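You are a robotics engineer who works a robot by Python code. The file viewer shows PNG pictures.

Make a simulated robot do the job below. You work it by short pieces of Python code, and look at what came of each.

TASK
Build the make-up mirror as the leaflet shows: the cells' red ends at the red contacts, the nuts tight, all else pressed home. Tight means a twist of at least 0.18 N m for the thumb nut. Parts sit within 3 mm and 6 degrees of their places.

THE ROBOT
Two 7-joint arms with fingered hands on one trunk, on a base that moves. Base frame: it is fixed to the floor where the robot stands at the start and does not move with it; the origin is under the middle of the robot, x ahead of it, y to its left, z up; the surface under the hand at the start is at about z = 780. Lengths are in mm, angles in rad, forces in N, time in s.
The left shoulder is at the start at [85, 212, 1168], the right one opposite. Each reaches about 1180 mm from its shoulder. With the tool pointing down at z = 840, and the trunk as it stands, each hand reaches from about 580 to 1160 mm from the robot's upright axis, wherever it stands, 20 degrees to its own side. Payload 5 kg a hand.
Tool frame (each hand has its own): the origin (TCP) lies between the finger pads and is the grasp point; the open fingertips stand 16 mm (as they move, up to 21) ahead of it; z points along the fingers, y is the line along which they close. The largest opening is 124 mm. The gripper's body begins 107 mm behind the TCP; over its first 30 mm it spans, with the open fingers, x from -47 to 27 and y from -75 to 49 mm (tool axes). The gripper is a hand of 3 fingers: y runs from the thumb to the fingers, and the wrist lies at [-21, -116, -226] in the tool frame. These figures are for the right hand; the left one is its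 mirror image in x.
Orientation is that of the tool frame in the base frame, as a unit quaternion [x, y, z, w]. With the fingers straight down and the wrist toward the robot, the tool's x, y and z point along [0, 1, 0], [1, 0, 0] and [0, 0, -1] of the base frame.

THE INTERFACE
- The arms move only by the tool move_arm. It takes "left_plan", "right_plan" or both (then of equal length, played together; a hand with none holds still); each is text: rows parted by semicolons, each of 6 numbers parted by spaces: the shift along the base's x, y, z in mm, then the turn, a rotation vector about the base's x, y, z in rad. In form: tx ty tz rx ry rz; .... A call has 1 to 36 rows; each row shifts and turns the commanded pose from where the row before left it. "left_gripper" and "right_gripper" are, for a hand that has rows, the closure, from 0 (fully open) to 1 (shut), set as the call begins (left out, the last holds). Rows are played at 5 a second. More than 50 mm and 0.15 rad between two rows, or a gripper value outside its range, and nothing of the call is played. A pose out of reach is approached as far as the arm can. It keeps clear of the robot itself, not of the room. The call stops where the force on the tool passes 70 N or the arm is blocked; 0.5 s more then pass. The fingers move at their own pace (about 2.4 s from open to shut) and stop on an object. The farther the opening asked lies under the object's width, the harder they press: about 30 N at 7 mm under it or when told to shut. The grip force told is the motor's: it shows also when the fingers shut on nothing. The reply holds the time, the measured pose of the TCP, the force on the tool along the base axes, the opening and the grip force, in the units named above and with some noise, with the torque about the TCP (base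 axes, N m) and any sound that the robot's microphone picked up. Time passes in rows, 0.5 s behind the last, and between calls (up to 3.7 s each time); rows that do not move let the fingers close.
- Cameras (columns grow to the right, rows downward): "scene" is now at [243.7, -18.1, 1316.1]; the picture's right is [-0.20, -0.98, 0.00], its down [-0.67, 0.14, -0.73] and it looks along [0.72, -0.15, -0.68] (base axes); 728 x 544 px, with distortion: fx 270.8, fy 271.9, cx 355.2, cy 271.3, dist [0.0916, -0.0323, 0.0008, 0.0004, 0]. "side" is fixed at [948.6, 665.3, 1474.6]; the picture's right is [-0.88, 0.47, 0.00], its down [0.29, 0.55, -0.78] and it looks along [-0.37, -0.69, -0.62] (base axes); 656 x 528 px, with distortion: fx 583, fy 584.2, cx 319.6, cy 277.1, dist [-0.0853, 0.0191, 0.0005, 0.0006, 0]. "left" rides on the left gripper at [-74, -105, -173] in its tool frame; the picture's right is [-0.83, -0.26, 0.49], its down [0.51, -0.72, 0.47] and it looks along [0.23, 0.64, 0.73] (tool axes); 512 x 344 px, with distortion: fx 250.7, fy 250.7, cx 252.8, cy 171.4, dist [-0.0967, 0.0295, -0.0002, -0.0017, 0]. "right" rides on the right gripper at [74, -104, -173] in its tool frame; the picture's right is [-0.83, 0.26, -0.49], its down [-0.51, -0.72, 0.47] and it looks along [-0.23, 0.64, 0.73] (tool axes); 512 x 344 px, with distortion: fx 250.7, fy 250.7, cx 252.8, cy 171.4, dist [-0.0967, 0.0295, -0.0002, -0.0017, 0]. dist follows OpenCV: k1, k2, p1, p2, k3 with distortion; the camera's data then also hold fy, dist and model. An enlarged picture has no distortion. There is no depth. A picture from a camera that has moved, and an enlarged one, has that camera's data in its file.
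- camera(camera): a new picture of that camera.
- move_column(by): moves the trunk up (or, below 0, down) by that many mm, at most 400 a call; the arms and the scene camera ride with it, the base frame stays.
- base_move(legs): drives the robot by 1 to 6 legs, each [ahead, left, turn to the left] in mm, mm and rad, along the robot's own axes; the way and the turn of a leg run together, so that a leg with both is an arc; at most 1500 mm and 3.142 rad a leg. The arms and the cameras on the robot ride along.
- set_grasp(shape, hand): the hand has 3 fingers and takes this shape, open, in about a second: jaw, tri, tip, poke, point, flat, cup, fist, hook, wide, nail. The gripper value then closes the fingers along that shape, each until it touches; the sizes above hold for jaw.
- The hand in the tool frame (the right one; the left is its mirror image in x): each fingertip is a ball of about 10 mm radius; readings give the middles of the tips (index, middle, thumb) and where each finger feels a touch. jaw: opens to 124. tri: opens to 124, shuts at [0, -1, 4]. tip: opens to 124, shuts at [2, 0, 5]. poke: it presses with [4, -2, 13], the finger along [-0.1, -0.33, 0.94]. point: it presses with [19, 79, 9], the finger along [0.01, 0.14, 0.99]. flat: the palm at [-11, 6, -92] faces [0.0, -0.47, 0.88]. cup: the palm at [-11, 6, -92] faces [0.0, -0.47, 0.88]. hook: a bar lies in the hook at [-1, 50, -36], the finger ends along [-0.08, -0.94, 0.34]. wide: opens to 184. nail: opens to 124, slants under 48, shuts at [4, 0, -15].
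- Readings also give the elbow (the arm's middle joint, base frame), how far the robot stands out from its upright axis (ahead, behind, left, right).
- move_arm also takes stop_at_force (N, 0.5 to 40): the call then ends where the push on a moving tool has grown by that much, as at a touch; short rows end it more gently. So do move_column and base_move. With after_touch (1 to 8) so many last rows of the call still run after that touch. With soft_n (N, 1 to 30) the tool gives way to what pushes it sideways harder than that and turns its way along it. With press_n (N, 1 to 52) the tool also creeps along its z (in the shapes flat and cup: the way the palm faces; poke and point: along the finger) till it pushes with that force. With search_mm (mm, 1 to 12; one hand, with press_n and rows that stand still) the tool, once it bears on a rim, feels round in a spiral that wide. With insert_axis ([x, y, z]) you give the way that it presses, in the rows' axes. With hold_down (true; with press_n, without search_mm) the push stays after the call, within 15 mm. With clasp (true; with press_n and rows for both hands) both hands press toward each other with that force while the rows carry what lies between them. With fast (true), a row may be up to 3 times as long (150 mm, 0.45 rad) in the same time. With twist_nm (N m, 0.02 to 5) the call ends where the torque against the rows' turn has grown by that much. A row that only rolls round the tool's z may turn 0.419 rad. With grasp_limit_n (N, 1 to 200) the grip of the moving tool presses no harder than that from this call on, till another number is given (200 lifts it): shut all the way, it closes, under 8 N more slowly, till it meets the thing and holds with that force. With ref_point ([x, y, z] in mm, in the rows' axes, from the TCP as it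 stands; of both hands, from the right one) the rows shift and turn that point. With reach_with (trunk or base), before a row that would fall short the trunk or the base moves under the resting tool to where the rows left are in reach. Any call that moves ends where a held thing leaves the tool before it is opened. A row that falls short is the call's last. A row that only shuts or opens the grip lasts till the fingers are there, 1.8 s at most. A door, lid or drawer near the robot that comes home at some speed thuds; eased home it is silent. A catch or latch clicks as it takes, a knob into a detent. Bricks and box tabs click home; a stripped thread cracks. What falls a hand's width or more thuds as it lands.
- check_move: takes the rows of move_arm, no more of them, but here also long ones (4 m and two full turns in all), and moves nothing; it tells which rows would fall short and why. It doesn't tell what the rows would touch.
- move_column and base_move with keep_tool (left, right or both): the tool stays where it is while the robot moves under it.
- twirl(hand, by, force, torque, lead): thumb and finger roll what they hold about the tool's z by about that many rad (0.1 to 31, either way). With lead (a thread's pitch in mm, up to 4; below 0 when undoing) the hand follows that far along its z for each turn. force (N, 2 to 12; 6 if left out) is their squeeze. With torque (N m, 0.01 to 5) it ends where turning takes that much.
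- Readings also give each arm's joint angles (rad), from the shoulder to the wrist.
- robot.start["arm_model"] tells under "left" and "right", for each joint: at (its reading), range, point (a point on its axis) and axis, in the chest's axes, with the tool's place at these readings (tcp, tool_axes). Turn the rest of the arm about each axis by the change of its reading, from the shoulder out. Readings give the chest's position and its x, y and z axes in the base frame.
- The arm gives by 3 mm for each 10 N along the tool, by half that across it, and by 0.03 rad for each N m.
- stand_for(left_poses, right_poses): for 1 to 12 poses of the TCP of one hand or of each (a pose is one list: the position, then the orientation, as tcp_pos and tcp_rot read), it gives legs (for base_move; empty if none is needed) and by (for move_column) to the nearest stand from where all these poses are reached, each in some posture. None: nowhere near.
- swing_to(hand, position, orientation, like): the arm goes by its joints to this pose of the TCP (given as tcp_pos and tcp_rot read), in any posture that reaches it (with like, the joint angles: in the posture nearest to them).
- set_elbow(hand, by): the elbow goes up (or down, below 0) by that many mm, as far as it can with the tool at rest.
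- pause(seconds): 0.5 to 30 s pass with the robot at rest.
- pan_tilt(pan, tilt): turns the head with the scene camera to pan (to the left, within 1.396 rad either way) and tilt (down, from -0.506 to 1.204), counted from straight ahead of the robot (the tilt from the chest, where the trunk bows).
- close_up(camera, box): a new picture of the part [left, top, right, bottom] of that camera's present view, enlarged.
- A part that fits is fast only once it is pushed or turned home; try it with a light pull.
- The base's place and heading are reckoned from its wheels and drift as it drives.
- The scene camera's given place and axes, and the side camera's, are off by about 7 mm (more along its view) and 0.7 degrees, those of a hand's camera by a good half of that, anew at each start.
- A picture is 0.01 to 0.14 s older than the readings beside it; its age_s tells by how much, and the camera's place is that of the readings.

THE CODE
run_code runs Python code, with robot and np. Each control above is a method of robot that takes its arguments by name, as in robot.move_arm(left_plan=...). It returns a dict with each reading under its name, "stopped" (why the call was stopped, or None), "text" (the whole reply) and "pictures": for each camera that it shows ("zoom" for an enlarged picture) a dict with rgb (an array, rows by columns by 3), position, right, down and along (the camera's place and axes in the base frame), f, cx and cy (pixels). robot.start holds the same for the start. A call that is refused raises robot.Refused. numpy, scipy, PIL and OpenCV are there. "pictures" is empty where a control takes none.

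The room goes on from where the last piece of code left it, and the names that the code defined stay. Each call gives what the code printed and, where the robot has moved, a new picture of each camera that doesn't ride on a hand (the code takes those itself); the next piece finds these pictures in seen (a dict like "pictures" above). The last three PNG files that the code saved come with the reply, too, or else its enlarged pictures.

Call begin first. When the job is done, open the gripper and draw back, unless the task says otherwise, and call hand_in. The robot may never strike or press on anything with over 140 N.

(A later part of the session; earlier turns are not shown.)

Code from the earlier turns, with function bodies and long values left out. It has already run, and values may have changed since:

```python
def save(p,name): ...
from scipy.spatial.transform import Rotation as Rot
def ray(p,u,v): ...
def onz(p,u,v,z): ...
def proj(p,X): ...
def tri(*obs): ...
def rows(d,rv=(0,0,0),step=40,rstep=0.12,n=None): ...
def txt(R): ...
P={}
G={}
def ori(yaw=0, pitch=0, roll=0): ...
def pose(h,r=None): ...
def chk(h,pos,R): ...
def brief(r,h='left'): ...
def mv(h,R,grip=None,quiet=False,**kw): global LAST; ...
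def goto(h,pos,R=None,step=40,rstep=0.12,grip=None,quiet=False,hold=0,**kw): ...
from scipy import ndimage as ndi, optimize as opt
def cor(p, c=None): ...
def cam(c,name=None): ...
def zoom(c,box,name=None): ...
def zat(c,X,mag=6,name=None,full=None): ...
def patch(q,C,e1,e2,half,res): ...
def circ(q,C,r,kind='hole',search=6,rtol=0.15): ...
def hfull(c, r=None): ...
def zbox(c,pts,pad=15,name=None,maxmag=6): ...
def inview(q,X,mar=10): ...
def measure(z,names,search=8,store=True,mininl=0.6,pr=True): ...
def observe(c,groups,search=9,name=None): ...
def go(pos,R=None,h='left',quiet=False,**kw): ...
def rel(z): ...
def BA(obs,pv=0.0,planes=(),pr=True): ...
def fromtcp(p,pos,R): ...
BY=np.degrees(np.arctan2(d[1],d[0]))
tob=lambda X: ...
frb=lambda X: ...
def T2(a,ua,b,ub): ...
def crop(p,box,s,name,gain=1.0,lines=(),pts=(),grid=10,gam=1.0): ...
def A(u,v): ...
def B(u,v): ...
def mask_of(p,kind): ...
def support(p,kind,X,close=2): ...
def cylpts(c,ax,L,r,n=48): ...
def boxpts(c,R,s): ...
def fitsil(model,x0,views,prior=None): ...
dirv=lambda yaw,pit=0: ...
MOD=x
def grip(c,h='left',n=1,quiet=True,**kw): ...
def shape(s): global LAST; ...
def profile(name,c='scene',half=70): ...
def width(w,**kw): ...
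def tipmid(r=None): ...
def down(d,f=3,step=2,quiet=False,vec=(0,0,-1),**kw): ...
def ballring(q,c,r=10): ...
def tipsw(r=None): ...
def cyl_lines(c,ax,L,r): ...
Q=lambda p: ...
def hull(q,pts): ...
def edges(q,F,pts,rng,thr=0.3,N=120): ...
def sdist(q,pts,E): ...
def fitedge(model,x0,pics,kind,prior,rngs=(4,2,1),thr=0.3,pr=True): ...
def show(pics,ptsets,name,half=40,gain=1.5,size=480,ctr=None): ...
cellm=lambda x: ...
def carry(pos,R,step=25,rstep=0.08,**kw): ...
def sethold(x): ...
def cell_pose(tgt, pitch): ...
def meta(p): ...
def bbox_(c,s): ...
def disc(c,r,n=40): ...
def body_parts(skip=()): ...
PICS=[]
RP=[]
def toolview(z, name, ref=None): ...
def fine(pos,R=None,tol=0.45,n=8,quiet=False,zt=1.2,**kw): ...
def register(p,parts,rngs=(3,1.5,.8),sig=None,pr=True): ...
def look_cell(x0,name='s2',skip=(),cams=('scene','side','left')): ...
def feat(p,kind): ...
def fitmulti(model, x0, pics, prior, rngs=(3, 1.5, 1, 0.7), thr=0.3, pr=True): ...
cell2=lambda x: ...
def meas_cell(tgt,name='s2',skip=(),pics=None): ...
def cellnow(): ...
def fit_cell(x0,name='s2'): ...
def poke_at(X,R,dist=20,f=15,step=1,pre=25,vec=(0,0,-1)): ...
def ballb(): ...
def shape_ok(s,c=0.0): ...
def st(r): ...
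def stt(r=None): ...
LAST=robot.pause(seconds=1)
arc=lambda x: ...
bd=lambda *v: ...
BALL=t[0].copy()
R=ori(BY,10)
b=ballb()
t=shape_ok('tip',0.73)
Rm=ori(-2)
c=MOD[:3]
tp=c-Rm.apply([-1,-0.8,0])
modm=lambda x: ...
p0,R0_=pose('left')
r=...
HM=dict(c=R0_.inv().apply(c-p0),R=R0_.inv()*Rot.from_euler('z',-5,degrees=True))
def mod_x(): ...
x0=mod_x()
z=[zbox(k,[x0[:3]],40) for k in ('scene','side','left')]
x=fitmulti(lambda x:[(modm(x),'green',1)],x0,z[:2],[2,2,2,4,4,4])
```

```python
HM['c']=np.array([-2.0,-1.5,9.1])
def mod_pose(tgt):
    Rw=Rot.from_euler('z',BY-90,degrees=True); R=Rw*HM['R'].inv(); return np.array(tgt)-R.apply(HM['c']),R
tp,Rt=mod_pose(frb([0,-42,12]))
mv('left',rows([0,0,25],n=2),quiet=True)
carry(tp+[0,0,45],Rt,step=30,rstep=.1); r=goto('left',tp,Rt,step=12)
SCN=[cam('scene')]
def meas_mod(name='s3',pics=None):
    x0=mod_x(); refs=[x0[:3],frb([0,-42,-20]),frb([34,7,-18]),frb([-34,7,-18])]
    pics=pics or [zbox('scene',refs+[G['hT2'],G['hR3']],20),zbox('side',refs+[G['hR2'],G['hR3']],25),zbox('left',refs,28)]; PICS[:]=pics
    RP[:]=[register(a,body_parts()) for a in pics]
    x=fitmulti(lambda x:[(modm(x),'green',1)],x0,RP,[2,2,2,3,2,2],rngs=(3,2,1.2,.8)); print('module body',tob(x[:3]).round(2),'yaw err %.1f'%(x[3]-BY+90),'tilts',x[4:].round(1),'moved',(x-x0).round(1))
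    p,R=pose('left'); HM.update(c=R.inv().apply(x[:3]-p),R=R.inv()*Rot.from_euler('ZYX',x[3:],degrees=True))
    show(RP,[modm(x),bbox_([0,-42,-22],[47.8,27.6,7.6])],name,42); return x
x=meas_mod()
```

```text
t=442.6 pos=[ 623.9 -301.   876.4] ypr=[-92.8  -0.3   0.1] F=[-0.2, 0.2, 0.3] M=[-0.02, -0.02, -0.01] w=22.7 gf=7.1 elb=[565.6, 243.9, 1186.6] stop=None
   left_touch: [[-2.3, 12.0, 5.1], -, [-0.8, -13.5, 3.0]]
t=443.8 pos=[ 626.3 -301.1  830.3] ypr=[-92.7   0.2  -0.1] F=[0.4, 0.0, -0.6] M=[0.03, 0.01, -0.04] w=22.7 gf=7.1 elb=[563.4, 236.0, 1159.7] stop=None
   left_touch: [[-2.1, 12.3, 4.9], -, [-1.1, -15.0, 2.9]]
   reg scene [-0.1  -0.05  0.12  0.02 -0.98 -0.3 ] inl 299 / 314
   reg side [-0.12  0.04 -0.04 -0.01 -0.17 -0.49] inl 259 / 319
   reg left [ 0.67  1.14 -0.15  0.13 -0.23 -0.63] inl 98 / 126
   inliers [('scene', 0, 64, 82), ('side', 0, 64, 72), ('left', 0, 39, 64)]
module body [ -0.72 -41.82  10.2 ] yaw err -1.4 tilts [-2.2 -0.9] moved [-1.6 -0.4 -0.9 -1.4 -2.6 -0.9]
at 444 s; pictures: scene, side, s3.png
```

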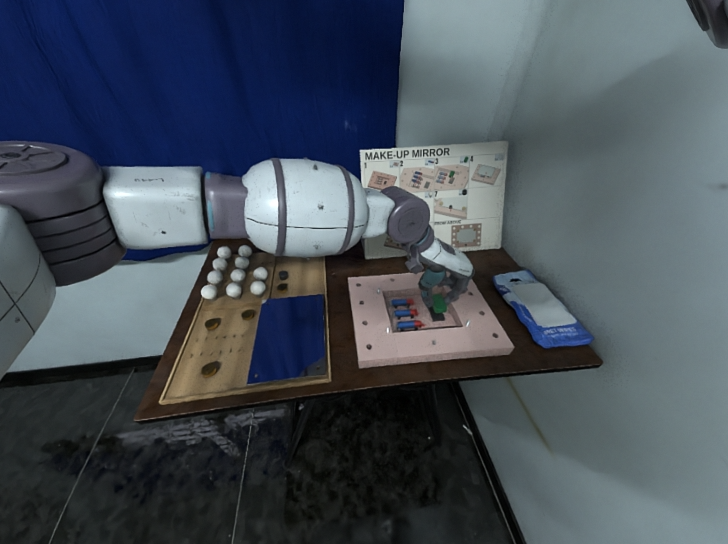

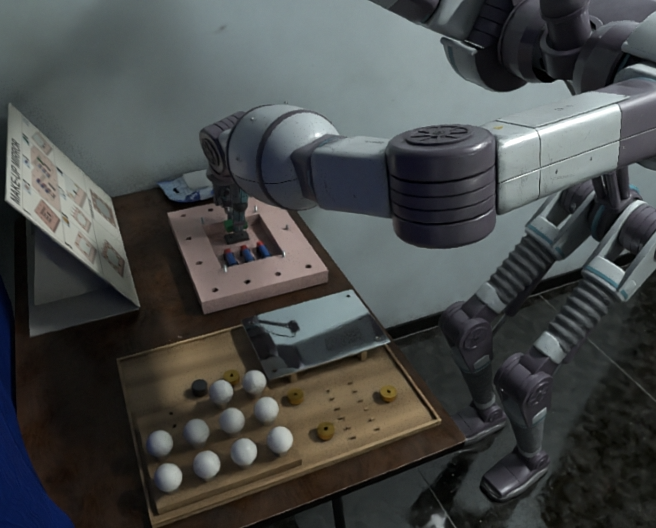

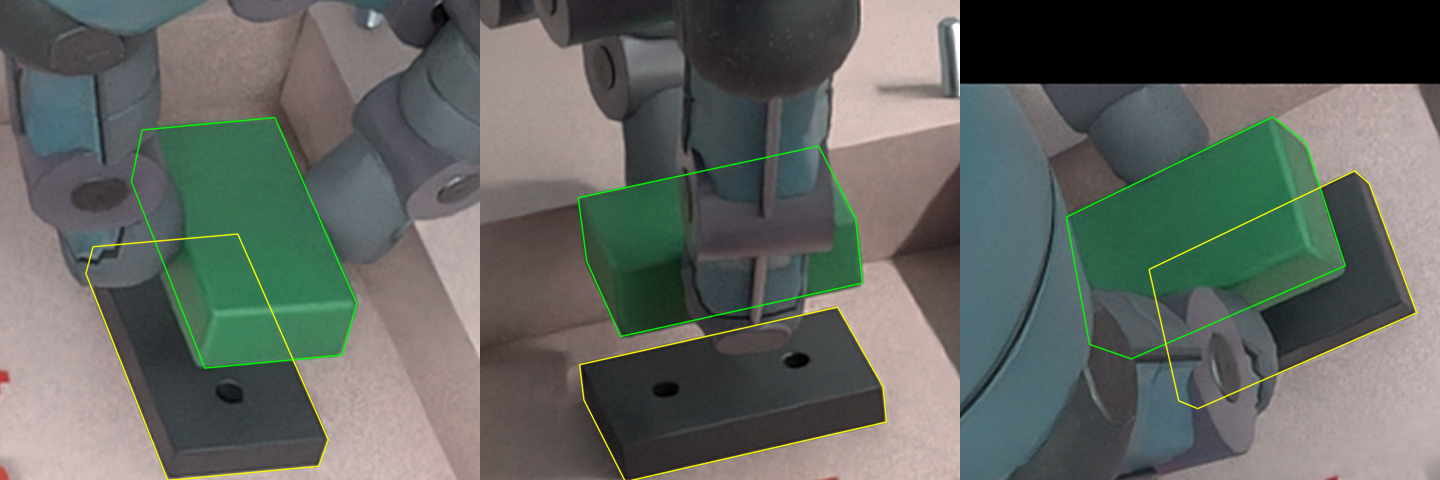

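```python
tp,Rt=mod_pose(frb([0,-42,-2])); fine(tp,Rt,tol=.4,n=5); x=meas_mod()
```

```text
it 4 err [-0.2  0.2 -0.6] t=446.1 pos=[ 626.6 -301.4  817.5] ypr=[-91.    2.1   1. ] F=[0.2, 0.2, -0.2] M=[0.0, 0.0, -0.04] w=22.1 gf=7.0 elb=[564.6, 222.6, 1168.1] stop=None
   left_touch: [[-2.3, 11.8, 4.6], -, [-0.7, -13.7, 2.6]]
   reg scene [-0.05 -0.06  0.08  0.38 -0.58 -0.68] inl 295 / 336
   reg side [-0.08  0.03 -0.08  0.18 -0.59 -0.42] inl 274 / 321
   reg left [-0.6   1.4  -0.22 -0.35 -0.   -0.62] inl 104 / 126
   inliers [('scene', 0, 52, 79), ('side', 0, 47, 71), ('left', 0, 40, 56)]
module body [  0.45 -42.33  -1.34] yaw err -0.3 tilts [ 1.4 -0.7] moved [ 0.6 -0.5  1.3 -0.6  1.7 -0.8]
at 446 s; pictures: scene, side, s3.png
```

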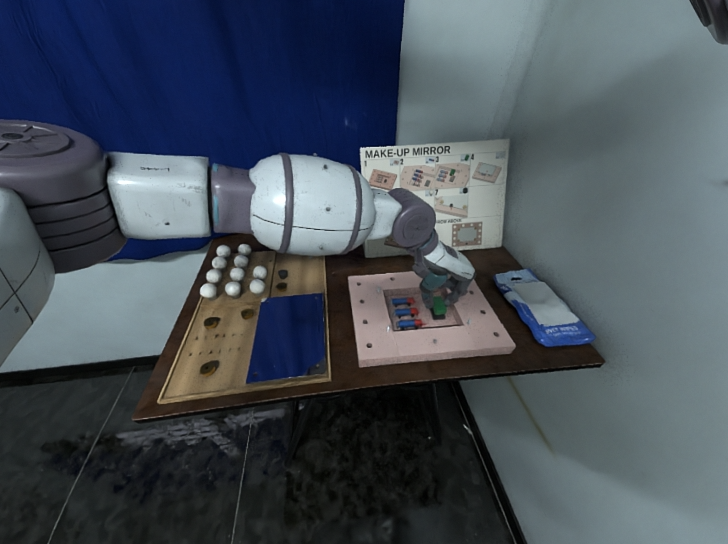

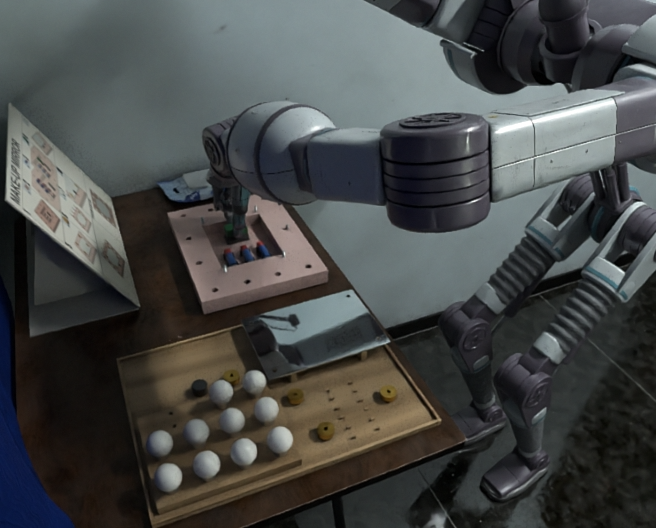

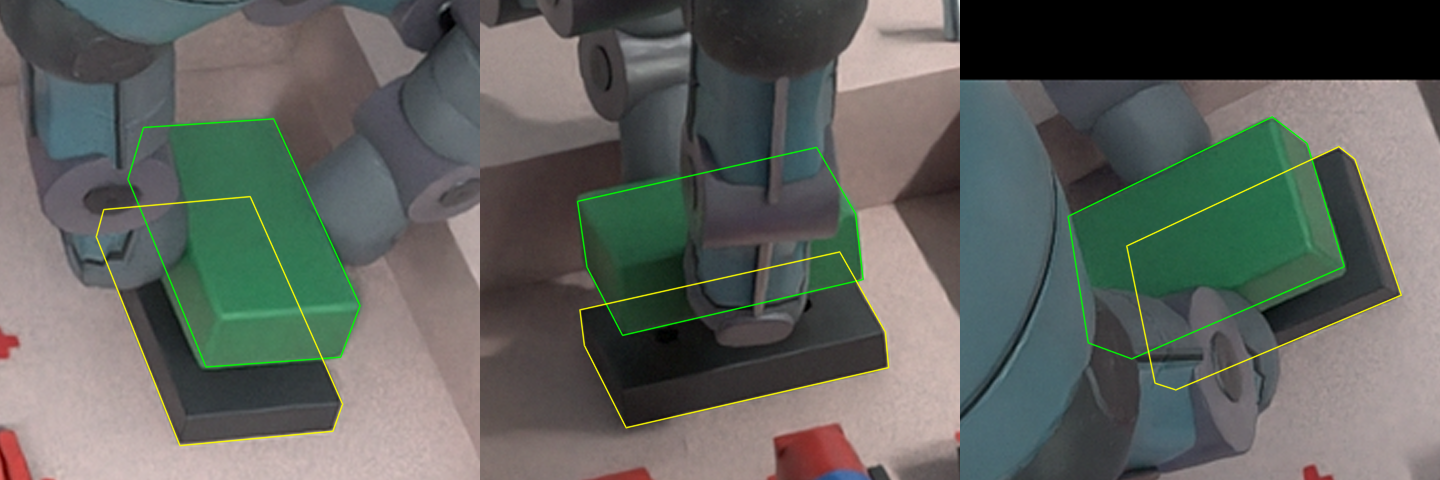

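```python
def modb(): b=tob(mod_x()[:3]); print('module (from hand)',b.round(1)); return b
r=mv('left',rows(bd(-0.4,0.3,-1),n=1)+rows([0,0,-10],step=1),stop_at_force=3); modb()
x=meas_mod()
```

```text
t=447.2 pos=[ 625.6 -301.   817.2] ypr=[-91.    2.1   1. ] F=[-0.2, 0.8, 0.0] M=[0.02, 0.03, 0.0] w=22.4 gf=7.2 elb=[564.1, 223.9, 1167.3] stop=stopped in row 3 (left hand): the force on the tool changed by as much as was asked; the commanded pose now lies on the row's line, as far along as the tool got
   left_touch: [[-1.8, 11.4, 5.7], -, [-0.8, -14.2, 2.5]]
   stopped in row 3 (left hand): the force on the tool changed by as much as was asked; the commanded pose now lies on the row's line, as far along as the tool got
module (from hand) [ -0.6 -42.   -1.6]
   reg scene [-0.03  0.01  0.05  0.45 -0.6  -0.62] inl 294 / 322
   reg side [-0.08  0.03 -0.06  0.07 -0.57 -0.43] inl 272 / 314
   reg left [ 0.53  1.76  0.06 -0.15 -0.01  0.08] inl 103 / 127
   inliers [('scene', 0, 47, 80), ('side', 0, 55, 66), ('left', 0, 36, 54)]
module body [  0.32 -41.72  -2.77] yaw err 0.2 tilts [-4.1 -0.5] moved [ 0.9  0.2 -1.1  0.4 -5.5  0.2]
at 447 s; pictures: scene, side, s3.png
```

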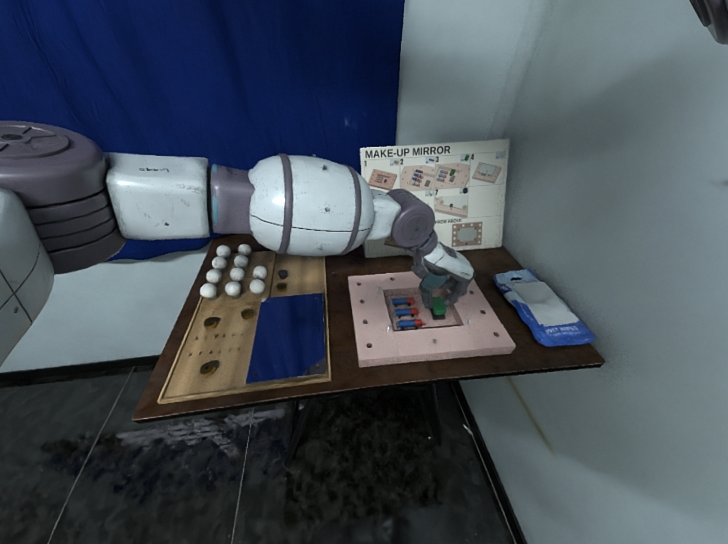

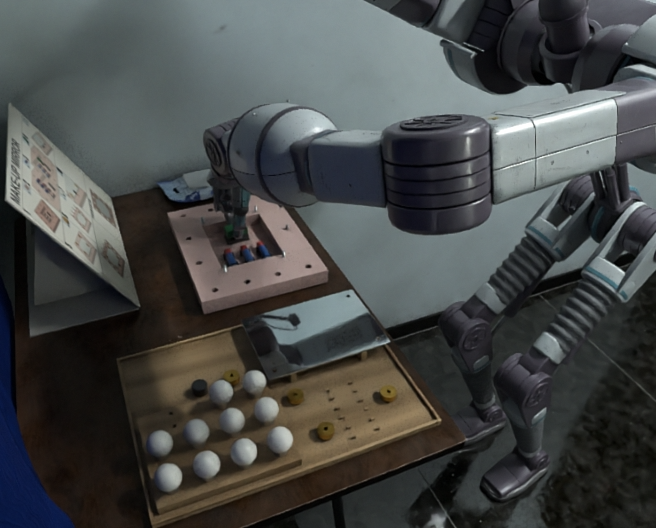

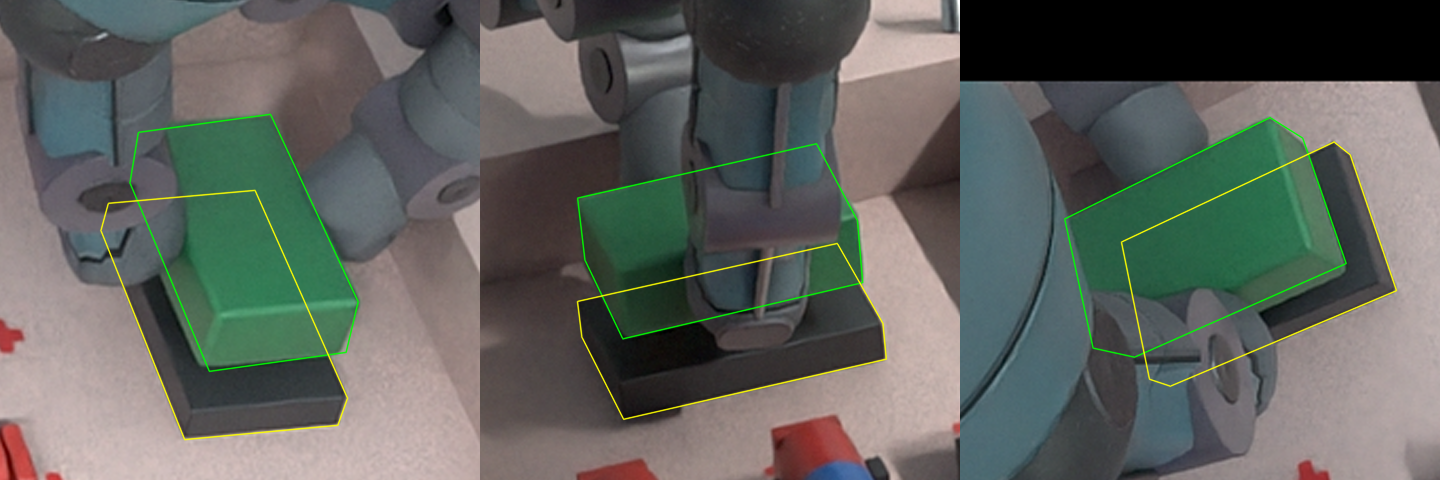

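```python
r=mv('left',rows([0,0,-9],step=.7),stop_at_force=4); modb()
```

```text
t=449.6 pos=[ 625.3 -302.7  814.9] ypr=[-91.    2.1   1. ] F=[0.6, -1.0, 0.7] M=[-0.04, 0.02, 0.0] w=22.4 gf=6.8 elb=[565.4, 224.1, 1166.7] stop=stopped in row 9 (left hand): the force on the tool changed by as much as was asked; the commanded pose now lies on the row's line, as far along as the tool got
   left_touch: [[-1.3, 12.0, 5.0], -, [-1.6, -13.4, 2.6]]
   stopped in row 9 (left hand): the force on the tool changed by as much as was asked; the commanded pose now lies on the row's line, as far along as the tool got
module (from hand) [  0.2 -43.4  -5.1]
at 450 s; pictures: scene, side
```

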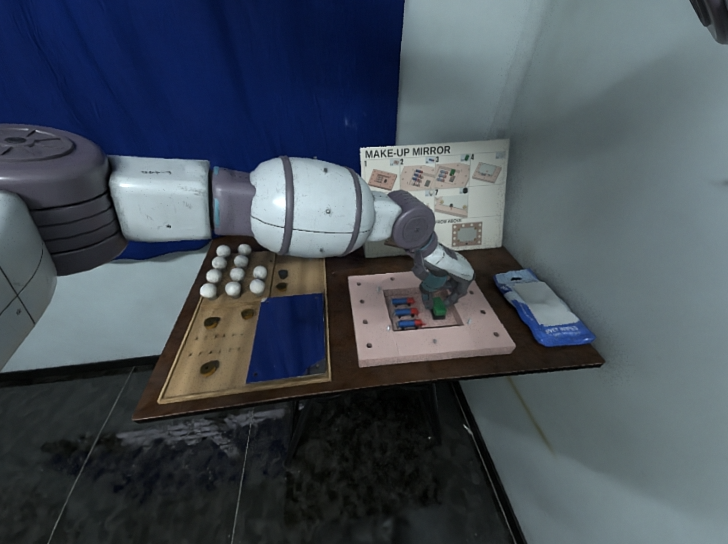

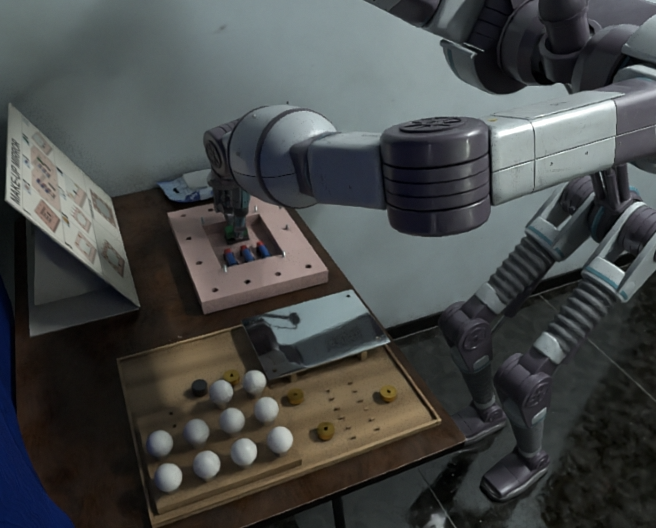

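```python
x=meas_mod('s2')
r=grip(1.0,n=2,grasp_limit_n=12,quiet=False)
r=mv('left',[[0]*6]*5,press_n=10,search_mm=2,insert_axis=[0,0,-1]); modb()
x=meas_mod()
```

```text
reg scene [ 0.01  0.01  0.09  0.16 -0.75 -0.68] inl 292 / 321
   reg side [-0.09  0.04 -0.09  0.17 -0.83 -0.56] inl 252 / 299
   reg left [-0.27  1.01  0.14 -0.06  0.01 -0.09] inl 104 / 124
   inliers [('scene', 0, 54, 81), ('side', 0, 50, 62), ('left', 0, 38, 58)]
module body [  0.14 -42.79  -5.56] yaw err -1.0 tilts [-3.6 -0.2] moved [ 0.   0.7 -0.5 -1.2  0.5  0.3]
t=450.1 pos=[ 625.9 -301.1  813.5] ypr=[-91.1   2.1   0.9] F=[0.0, -1.6, 0.6] M=[-0.02, -0.04, -0.04] w=20.4 gf=12.0 elb=[563.7, 222.9, 1166.3] stop=None
   left_touch: [[-1.6, 13.2, 5.9], -, [-0.4, -12.8, 3.0]]
t=467.0 pos=[ 625.5 -301.1  810.5] ypr=[-91.4   3.1   0.5] F=[-0.6, 0.9, 9.7] M=[-0.28, 0.03, -0.04] w=21.6 gf=12.1 elb=[564.0, 225.0, 1149.8] stop=None
   left_touch: [[-1.6, 13.5, 5.7], -, [-1.2, -13.0, 2.4]]
   the left tool went since the first touch: [0.4, -0.1, -4.3]
module (from hand) [  0.1 -41.   -9.9]
   reg scene [-0.06 -0.04  0.04  0.37 -0.41 -0.47] inl 290 / 318
   reg side [-0.09  0.04 -0.06  0.2  -0.47 -0.66] inl 253 / 307
   reg left [ 0.83 -0.18  0.1   0.01 -0.01 -0.52] inl 104 / 127
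   inliers [('scene', 0, 52, 81), ('side', 0, 47, 66), ('left', 0, 41, 66)]
module body [  0.45 -43.32  -9.27] yaw err -0.4 tilts [-2.  -1.9] moved [ 0.1 -2.4  0.6  0.9  0.6 -1.1]
at 467 s; pictures: scene, side, s2.png, s3.png
```

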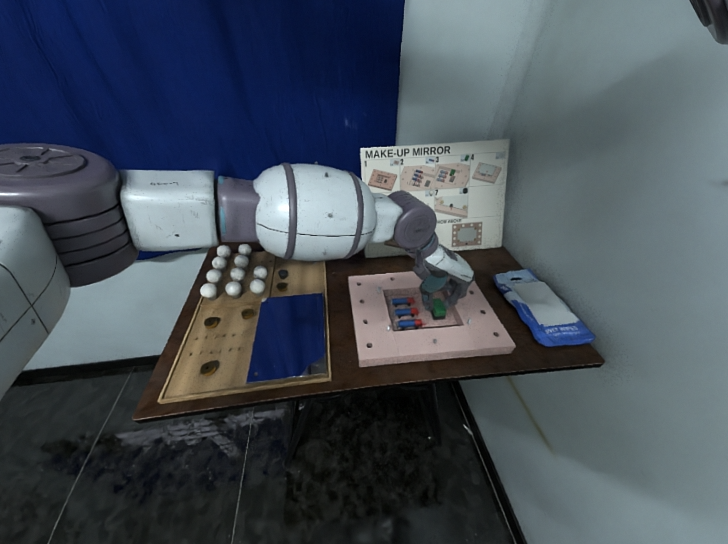

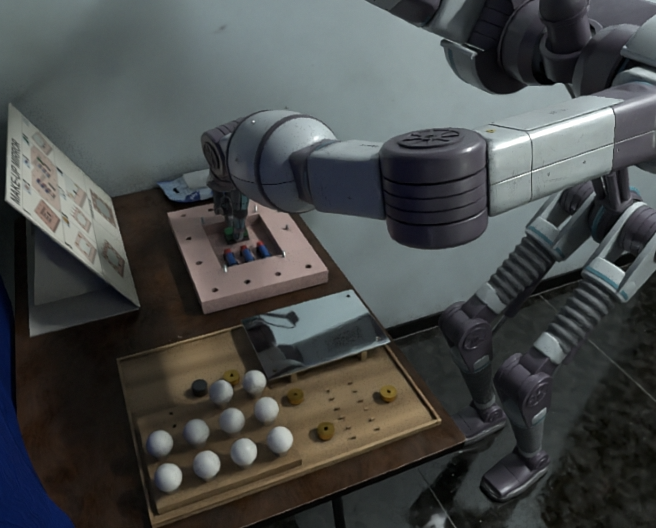

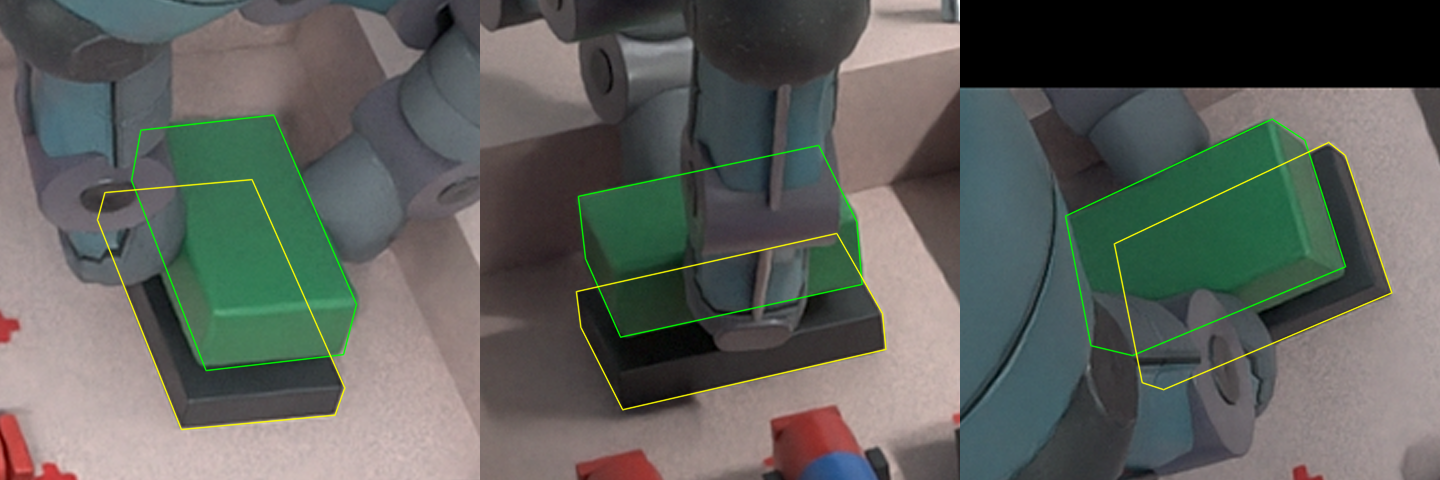

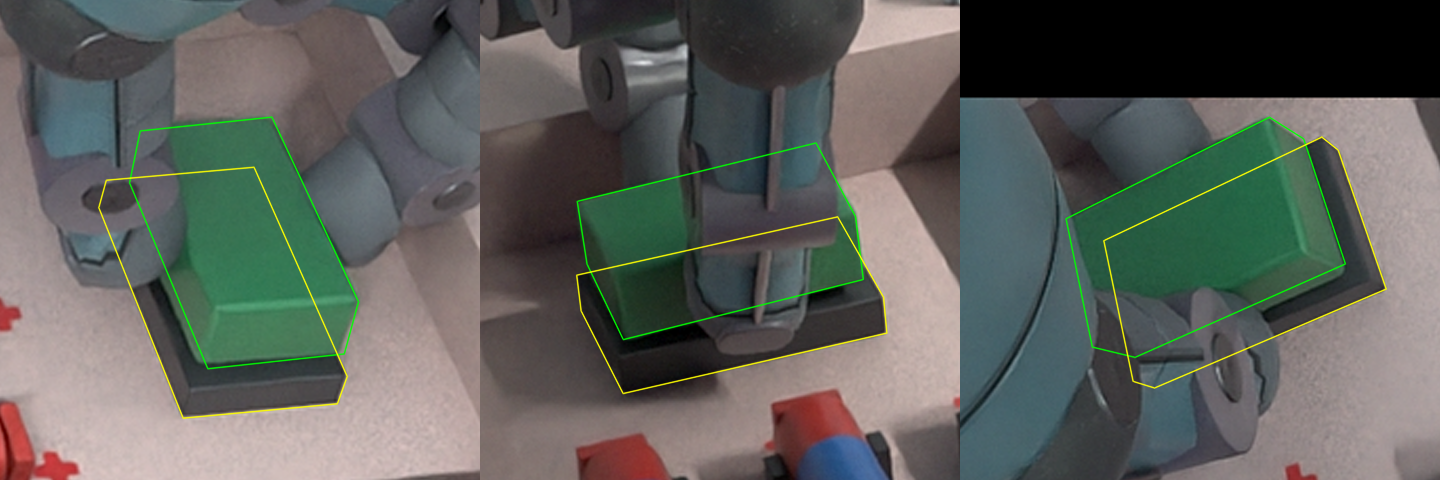

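```python
mv('left',rows([0,0,2.5],n=2),quiet=True)
width(28,quiet=False)
mv('left',rows(bd(0,1.5,10),n=3)+rows([0,0,50],n=4))
go((640,-230,900),ori(-40,10))
def look_mod(x0,name='s3'):
    refs=[frb([0,-42,-10]),frb([34,7,-18]),frb([-34,7,-18])]
    pics=[zbox('scene',refs+[G['hT2'],G['hR3']],20),zbox('side',refs+[G['hR2'],G['hR3']],25),zbox('left',refs,30)]
    RP[:]=[register(a,body_parts()) for a in pics]
    x=fitmulti(lambda x:[(modm(x),'green',1)],x0,RP,[2,2,2,3,2,2],rngs=(3,2,1.2,.8)); print('module body',tob(x[:3]).round(2),'yaw err %.1f'%(x[3]-BY+90),'tilts',x[4:].round(1))
    show(RP,[modm(x),bbox_([0,-42,-22],[47.8,27.6,7.6])],name,42); return x
x=look_mod([*frb([0,-42,-9.5]),BY-90,0,0],'s2')
grip(0.0); t=shape_ok('poke'); BALL=t[0].copy(); print(t)
R=ori(-60,14); tp=frb([0,-42,12])-R.apply(BALL)
fine(tp+[0,0,20],R,tol=1.5,quiet=True); fine(tp,R,tol=1); b=ballb()
if np.linalg.norm(b[:2]-[0,-42])<3:
    down(20,22,1); ballb()
```

```text
t=469.7 pos=[ 626.5 -299.9  811. ] ypr=[-91.4   3.2   0.3] F=[-0.6, 3.0, 2.5] M=[-0.09, 0.02, -0.03] w=27.8 gf=0.1 elb=[563.5, 223.5, 1147.3] stop=None
   left_touch: [[-2.8, 30.1, 0.0], -, -]
t=471.6 pos=[ 626.5 -299.5  867.4] ypr=[-91.5   3.4   0.5] F=[0.4, -0.3, -0.1] M=[0.02, 0.0, 0.01] w=28.5 gf=0.0 elb=[564.5, 232.5, 1182.8] stop=None
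t=474.4 pos=[ 640.5 -230.6  900. ] ypr=[-40.1  -9.9  -0.2] F=[0.4, 0.3, 0.5] M=[0.0, 0.03, 0.01] w=28.5 gf=0.0 elb=[550.2, 317.3, 1187.5] stop=None
   reg scene [-0.08 -0.02  0.09  0.64 -0.17 -0.72] inl 371 / 403
   reg side [-0.07  0.07 -0.02 -0.07 -0.22 -0.71] inl 316 / 360
   reg left [-1.03  0.81 -0.42 -0.34 -0.11  0.24] inl 138 / 165
   inliers [('scene', 0, 44, 84), ('side', 0, 89, 105), ('left', 0, 52, 113)]
module body [  0.67 -43.25 -10.1 ] yaw err 0.4 tilts [-8.7 -1.7]
[[ -4.2   1.2   3.6]
 [ 13.1  -3.4 -57.3]
 [ -8.6  -4.  -49.8]]
it 2 err [-0.4  0.5 -0.1] t=486.0 pos=[ 625.7 -295.8  825.2] ypr=[-59.7 -13.9   0.4] F=[-0.2, -0.7, -0.3] M=[0.03, 0.02, 0.01] w=0.0 gf=0.1 elb=[557.4, 283.8, 1135.1] stop=None
ball bottom (body) [ -1.7 -41.3   0.6]
t=490.1 pos=[ 623.9 -297.9  821.7] ypr=[-59.9 -14.7   0.1] F=[0.1, 0.3, 2.3] M=[0.0, -0.02, -0.01] w=0.0 gf=0.0 elb=[557.2, 285.1, 1126.4] stop=stopped in row 18 (left hand): the force on the tool changed by as much as was asked; the commanded pose now lies on the row's line, as far along as the tool got
   left_touch: [[-7.0, 4.7, 13.9], -, -]
   heard: snap
   stopped in row 18 (left hand): the force on the tool changed by as much as was asked; the commanded pose now lies on the row's line, as far along as the tool got
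ball bottom (body) [ -3.2 -43.7  -2.9]
at 490 s; pictures: scene, side, s2.png
```

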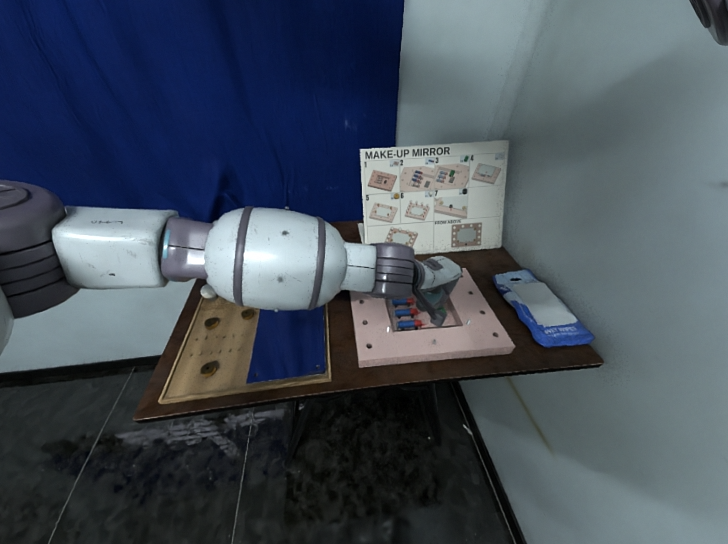

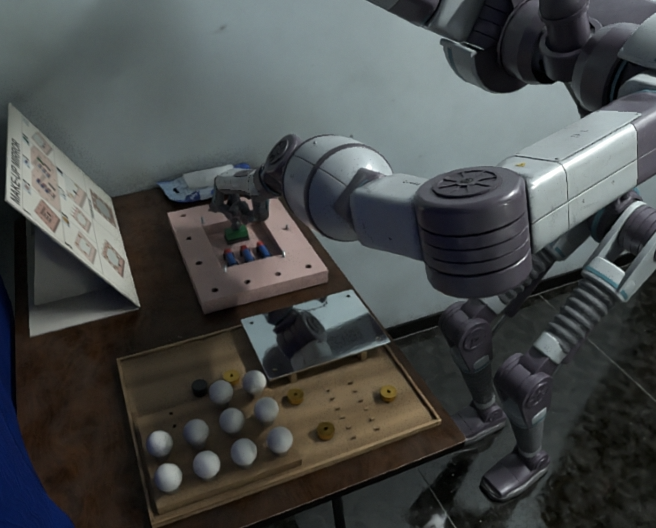

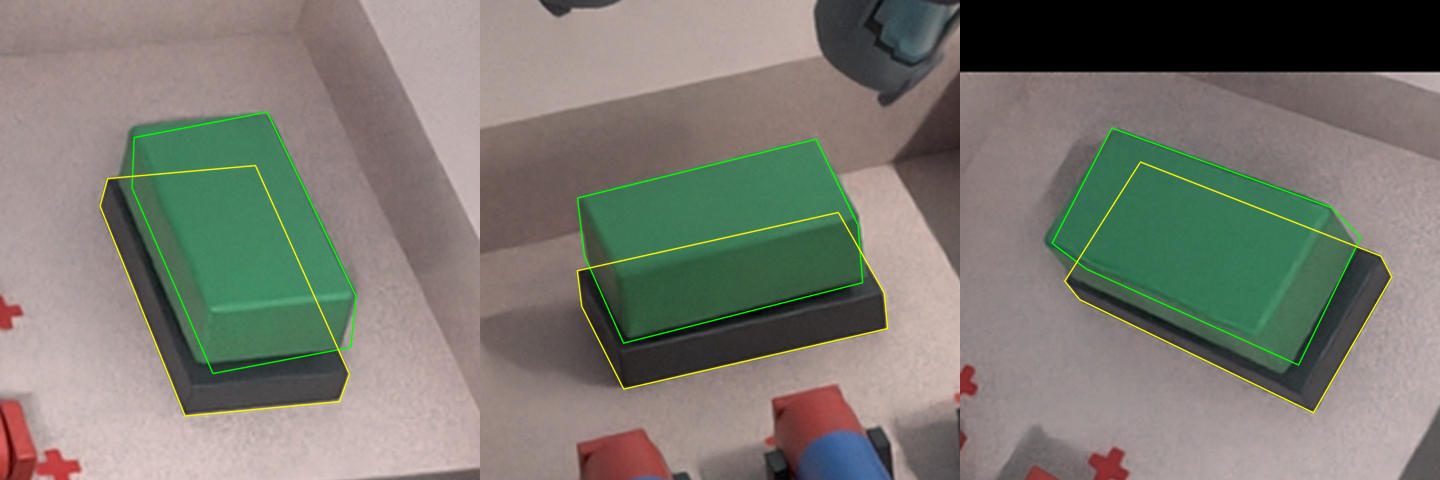

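```python
_feat3=feat
def feat(p,kind):
    if kind=='green':
        if 'Fgreen2' not in p:
            im=ndi.gaussian_filter(np.asarray(p['rgb']).astype(float),(0.8,0.8,0)); p['Fgreen2']=np.clip(((im[...,1]-im[...,0])/(im.sum(2)+20))/0.075,0,1.0)
        return p['Fgreen2']
    return _feat3(p,kind)
modm=lambda x:boxpts(x[:3],Rot.from_euler('ZYX',x[3:6],degrees=True),np.array([24,44,14.]))
mv('left',rows([0,0,50],n=5),quiet=True)
go((690,-170,900),ori(-50,0))
x=look_mod([*frb([0,-42,-11]),BY-90,0,0],'s2')
```

```text
t=493.7 pos=[ 687.8 -171.5  900.6] ypr=[-49.8   0.1   0. ] F=[0.4, -0.4, -0.2] M=[0.01, -0.02, 0.04] w=0.0 gf=0.1 elb=[536.5, 347.1, 1256.6] stop=None
   reg scene [ 0.03 -0.07  0.08  0.54 -0.27 -0.66] inl 397 / 422
   reg side [-0.06  0.03 -0.01 -0.25 -0.07 -0.56] inl 294 / 340
   reg left [-1.07  0.62  0.31 -0.23 -1.41 -2.17] inl 145 / 166
   inliers [('scene', 0, 48, 89), ('side', 0, 73, 94), ('left', 0, 56, 80)]
module body [  0.33 -44.01 -10.92] yaw err -0.1 tilts [-3.8  0. ]
at 494 s; pictures: scene, side, s2.png
```

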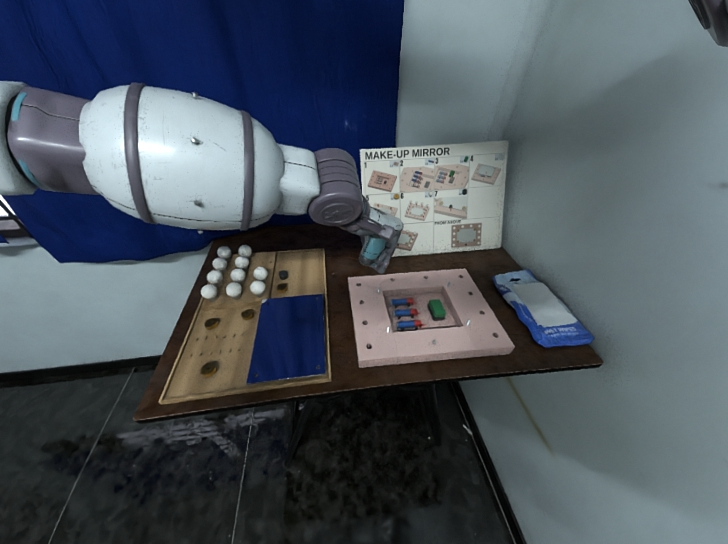

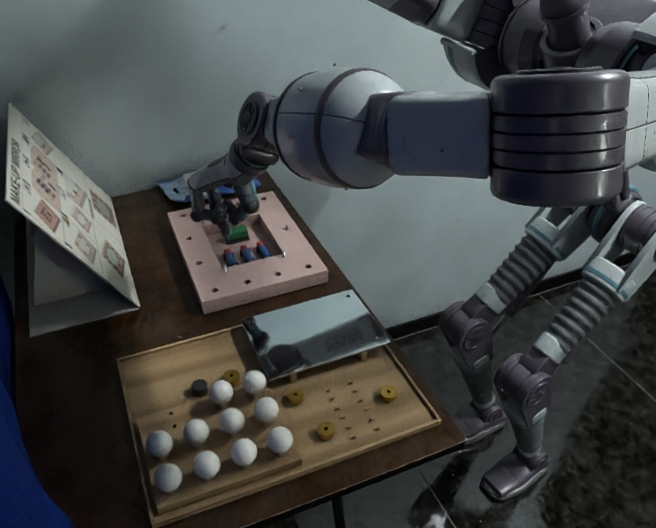

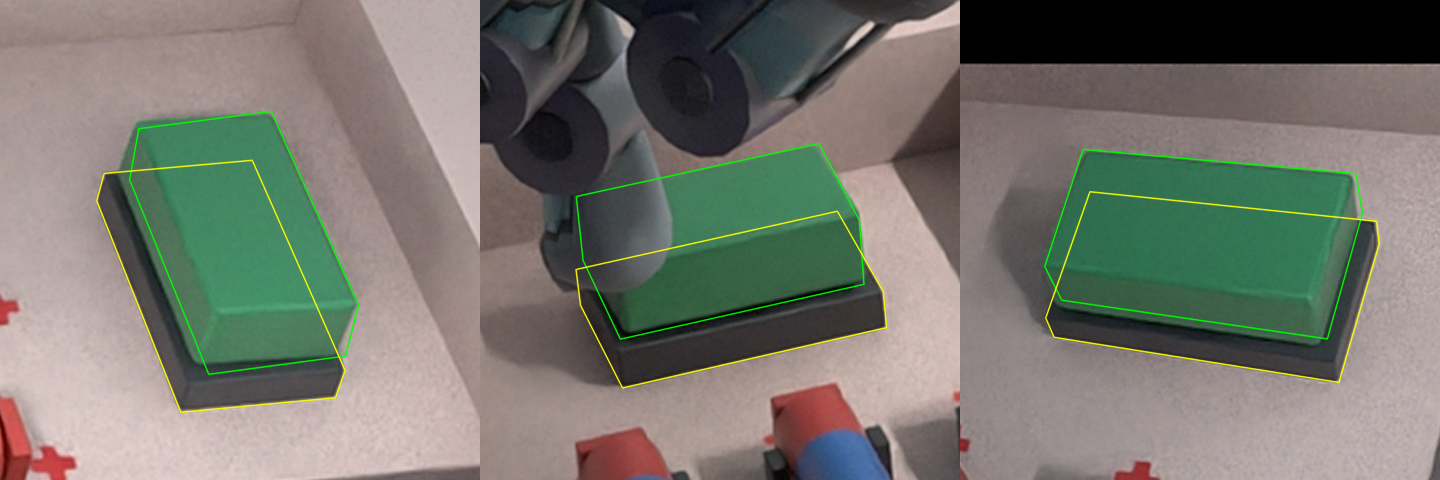

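```python
m=modm([*frb([0,-42,-11.2]),BY-90,0,0]); show(RP,[m,m[1::2]],'s2',32)
m2=modm([*MOD[:3],-5,0,0]); show([P['sc_bulbs'],P['sd_bulbs']],[m2,m2[1::2]],'s3',32)
```

```text
at 494 s; pictures: s2.png, s3.png
```

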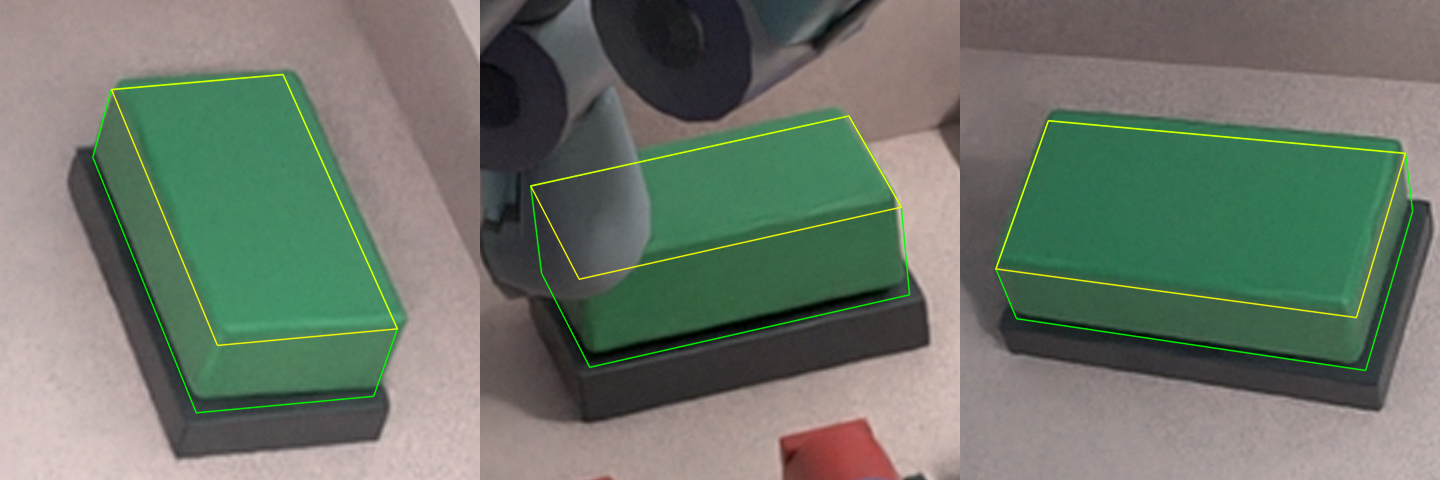

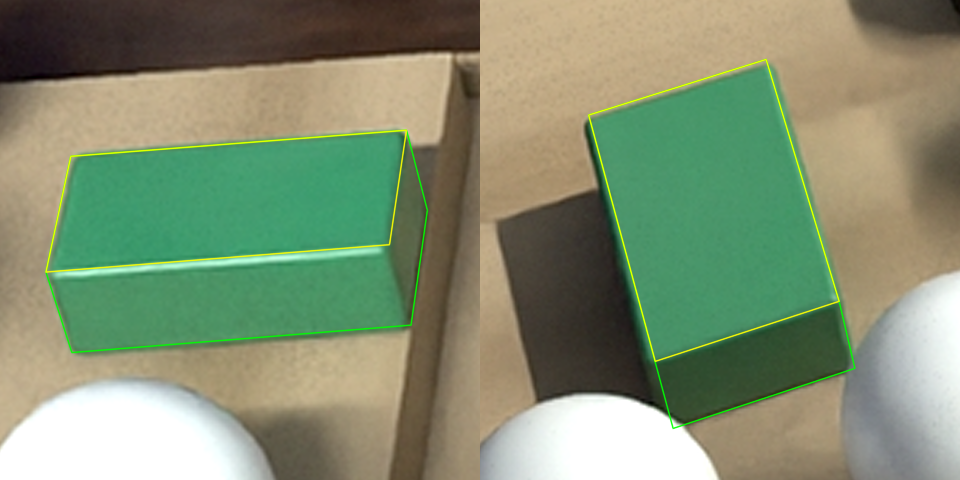

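```python
def unshow(p,ctr,half,uv,size=480):
    q=Q(p); u,v=proj(q,ctr); h=half*q['f']/((ctr-q['position'])@q['along']); s=size/(2*h); return (q,(uv[0]%size)/s+u-h,uv[1]/s+v-h)
ctr=m.mean(0)
for nm,pts in [('near,+y',[(0,(225,329)),(1,(892,196)),(2,(1347,303))]),('near,-y',[(0,(405,314)),(1,(838,108)),(2,(1400,141))]),('far,+y',[(0,(122,79)),(2,(998,259))]),('far,-y',[(0,(296,68)),(2,(1049,110))]),('bottom near +y',[(0,(197,397)),(1,(906,282)),(2,(1360,362))])]:
    Y,e=tri(*[unshow(RP[i],ctr,32,uv) for i,uv in pts]); print(nm,tob(Y).round(1),e)
for nm,pts in [('socket top near +y',[(0,(180,420)),(1,(927,299)),(2,(1389,372))])]:
    Y,e=tri(*[unshow(RP[i],ctr,32,uv) for i,uv in pts]); print(nm,tob(Y).round(1),e)
```

```text
near,+y [-21.  -30.9  -2.6] [0.2, 0.3, 0.1]
near,-y [-21.  -55.1  -3.2] [0.3, 0.2, 0.3]
far,+y [ 21.3 -30.5  -1.7] [0.3, 0.3]
far,-y [ 22.2 -55.6  -3.7] [0.3, 0.3]
bottom near +y [-21.6 -29.8 -15.8] [0.2, 0.2, 0.1]
socket top near +y [-24.  -28.3 -17.6] [1.2, 0.7, 1.7]
at 494 s; pictures: none, as the robot has not moved
```

```python
print(LAST['left_fingertips'])
R=ori(-60,16)
for bx in (9,-9):
    tp=frb([bx,-40,13])-R.apply(BALL)
    fine(tp+[0,0,12],R,tol=1.5,quiet=True); fine(tp,R,tol=1,quiet=True); ballb()
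    down(8,2,1,quiet=True); ballb()
    r=mv('left',[[0]*6]*10,press_n=30,insert_axis=[0,0,-1]); ballb(); print(r['left_fingertips'])
    r=mv('left',[[0]*6]*8,press_n=2,insert_axis=[0,0,-1]); ballb()
    mv('left',rows([0,0,15],n=3),quiet=True)
mv('left',rows([0,0,40],n=4),quiet=True)
go((690,-170,900),ori(-50,0))
x=look_mod([*frb([0,-42,-11]),BY-90,0,0],'s3'); show(RP,[m,m[1::2]],'s2',32)
```

```text
[[-5.1, 0.0, 4.6], [13.1, -3.4, -57.3], [-8.2, -4.8, -50.5]]
ball bottom (body) [  7.1 -39.7   0.9]
t=499.9 pos=[ 634.8 -294.5  821.8] ypr=[-60.  -15.9  -0.2] F=[0.0, 0.6, 1.6] M=[-0.04, 0.0, -0.01] w=0.0 gf=0.0 elb=[553.2, 289.2, 1122.1] stop=stopped in row 8 (left hand): the force on the tool changed by as much as was asked; the commanded pose now lies on the row's line, as far along as the tool got
   left_touch: [[-6.8, 4.3, 14.6], -, -]
   stopped in row 8 (left hand): the force on the tool changed by as much as was asked; the commanded pose now lies on the row's line, as far along as the tool got
ball bottom (body) [  9.4 -39.9  -1.1]
t=502.2 pos=[ 635.8 -294.6  818.9] ypr=[-60.1 -16.8  -0.2] F=[-0.9, 2.9, 28.1] M=[-0.32, 0.05, -0.01] w=0.0 gf=0.1 elb=[554.3, 294.8, 1114.3] stop=None
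   left_touch: [[-8.1, 5.7, 13.5], -, -]
ball bottom (body) [  8.4 -39.8  -4.3]
[[-5.4, 0.8, 3.5], [13.1, -3.4, -57.3], [-7.9, -5.3, -50.2]]
t=504.0 pos=[ 635.2 -294.   821.3] ypr=[-60.2 -15.8   0.1] F=[0.3, -0.7, 2.7] M=[-0.03, 0.0, 0.02] w=0.0 gf=0.1 elb=[554.0, 293.6, 1119.3] stop=None
   left_touch: [[-8.0, 5.2, 14.0], -, -]
ball bottom (body) [  7.7 -39.2  -2. ]
ball bottom (body) [ -9.5 -39.3   2.9]
t=510.1 pos=[ 616.7 -294.   819.9] ypr=[-60.  -16.2  -0.2] F=[0.3, 0.6, 0.3] M=[0.01, -0.02, 0.0] w=0.0 gf=0.0 elb=[553.3, 301.2, 1111.3] stop=stopped in row 8 (left hand): the force on the tool changed by as much as was asked; the commanded pose now lies on the row's line, as far along as the tool got
   left_touch: [[-4.5, -2.0, 12.6], -, -]
   stopped in row 8 (left hand): the force on the tool changed by as much as was asked; the commanded pose now lies on the row's line, as far along as the tool got
ball bottom (body) [-10.  -42.1  -3.6]
t=512.5 pos=[ 615.  -292.1  819.2] ypr=[-60.  -17.3  -0.3] F=[2.4, 2.7, 29.1] M=[-0.32, 0.03, -0.01] w=0.0 gf=0.0 elb=[550.8, 304.4, 1101.5] stop=None
   left_touch: [[-8.4, 6.3, 15.6], -, -]
ball bottom (body) [-10.6 -38.8  -3.6]
[[-3.4, 1.5, 3.3], [13.1, -3.4, -57.3], [-7.6, -4.0, -49.3]]
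t=514.2 pos=[ 615.9 -292.8  821.7] ypr=[-60.  -16.3  -0.1] F=[0.8, -1.1, 2.3] M=[-0.02, 0.01, 0.02] w=0.0 gf=0.0 elb=[553.2, 299.9, 1104.5] stop=None
   left_touch: [[-7.4, 4.5, 13.8], -, -]
ball bottom (body) [ -9.6 -39.4  -1.1]
t=519.0 pos=[ 689.8 -170.5  900.1] ypr=[-50.    0.2  -0.5] F=[0.6, -0.9, 0.2] M=[0.02, -0.01, -0.01] w=0.0 gf=0.1 elb=[540.0, 350.0, 1239.3] stop=None
   reg scene [-0.04 -0.09  0.03  0.69 -0.12 -0.66] inl 404 / 432
   reg side [-0.07  0.03 -0.02 -0.09 -0.24 -0.45] inl 288 / 326
   reg left [ 0.11  2.   -0.01 -0.32 -0.66 -0.68] inl 144 / 164
   inliers [('scene', 0, 51, 85), ('side', 0, 78, 96), ('left', 0, 54, 80)]
module body [  0.25 -43.84 -12.01] yaw err -0.1 tilts [-8.4  0.2]
at 519 s; pictures: scene, side, s3.png, s2.png
```

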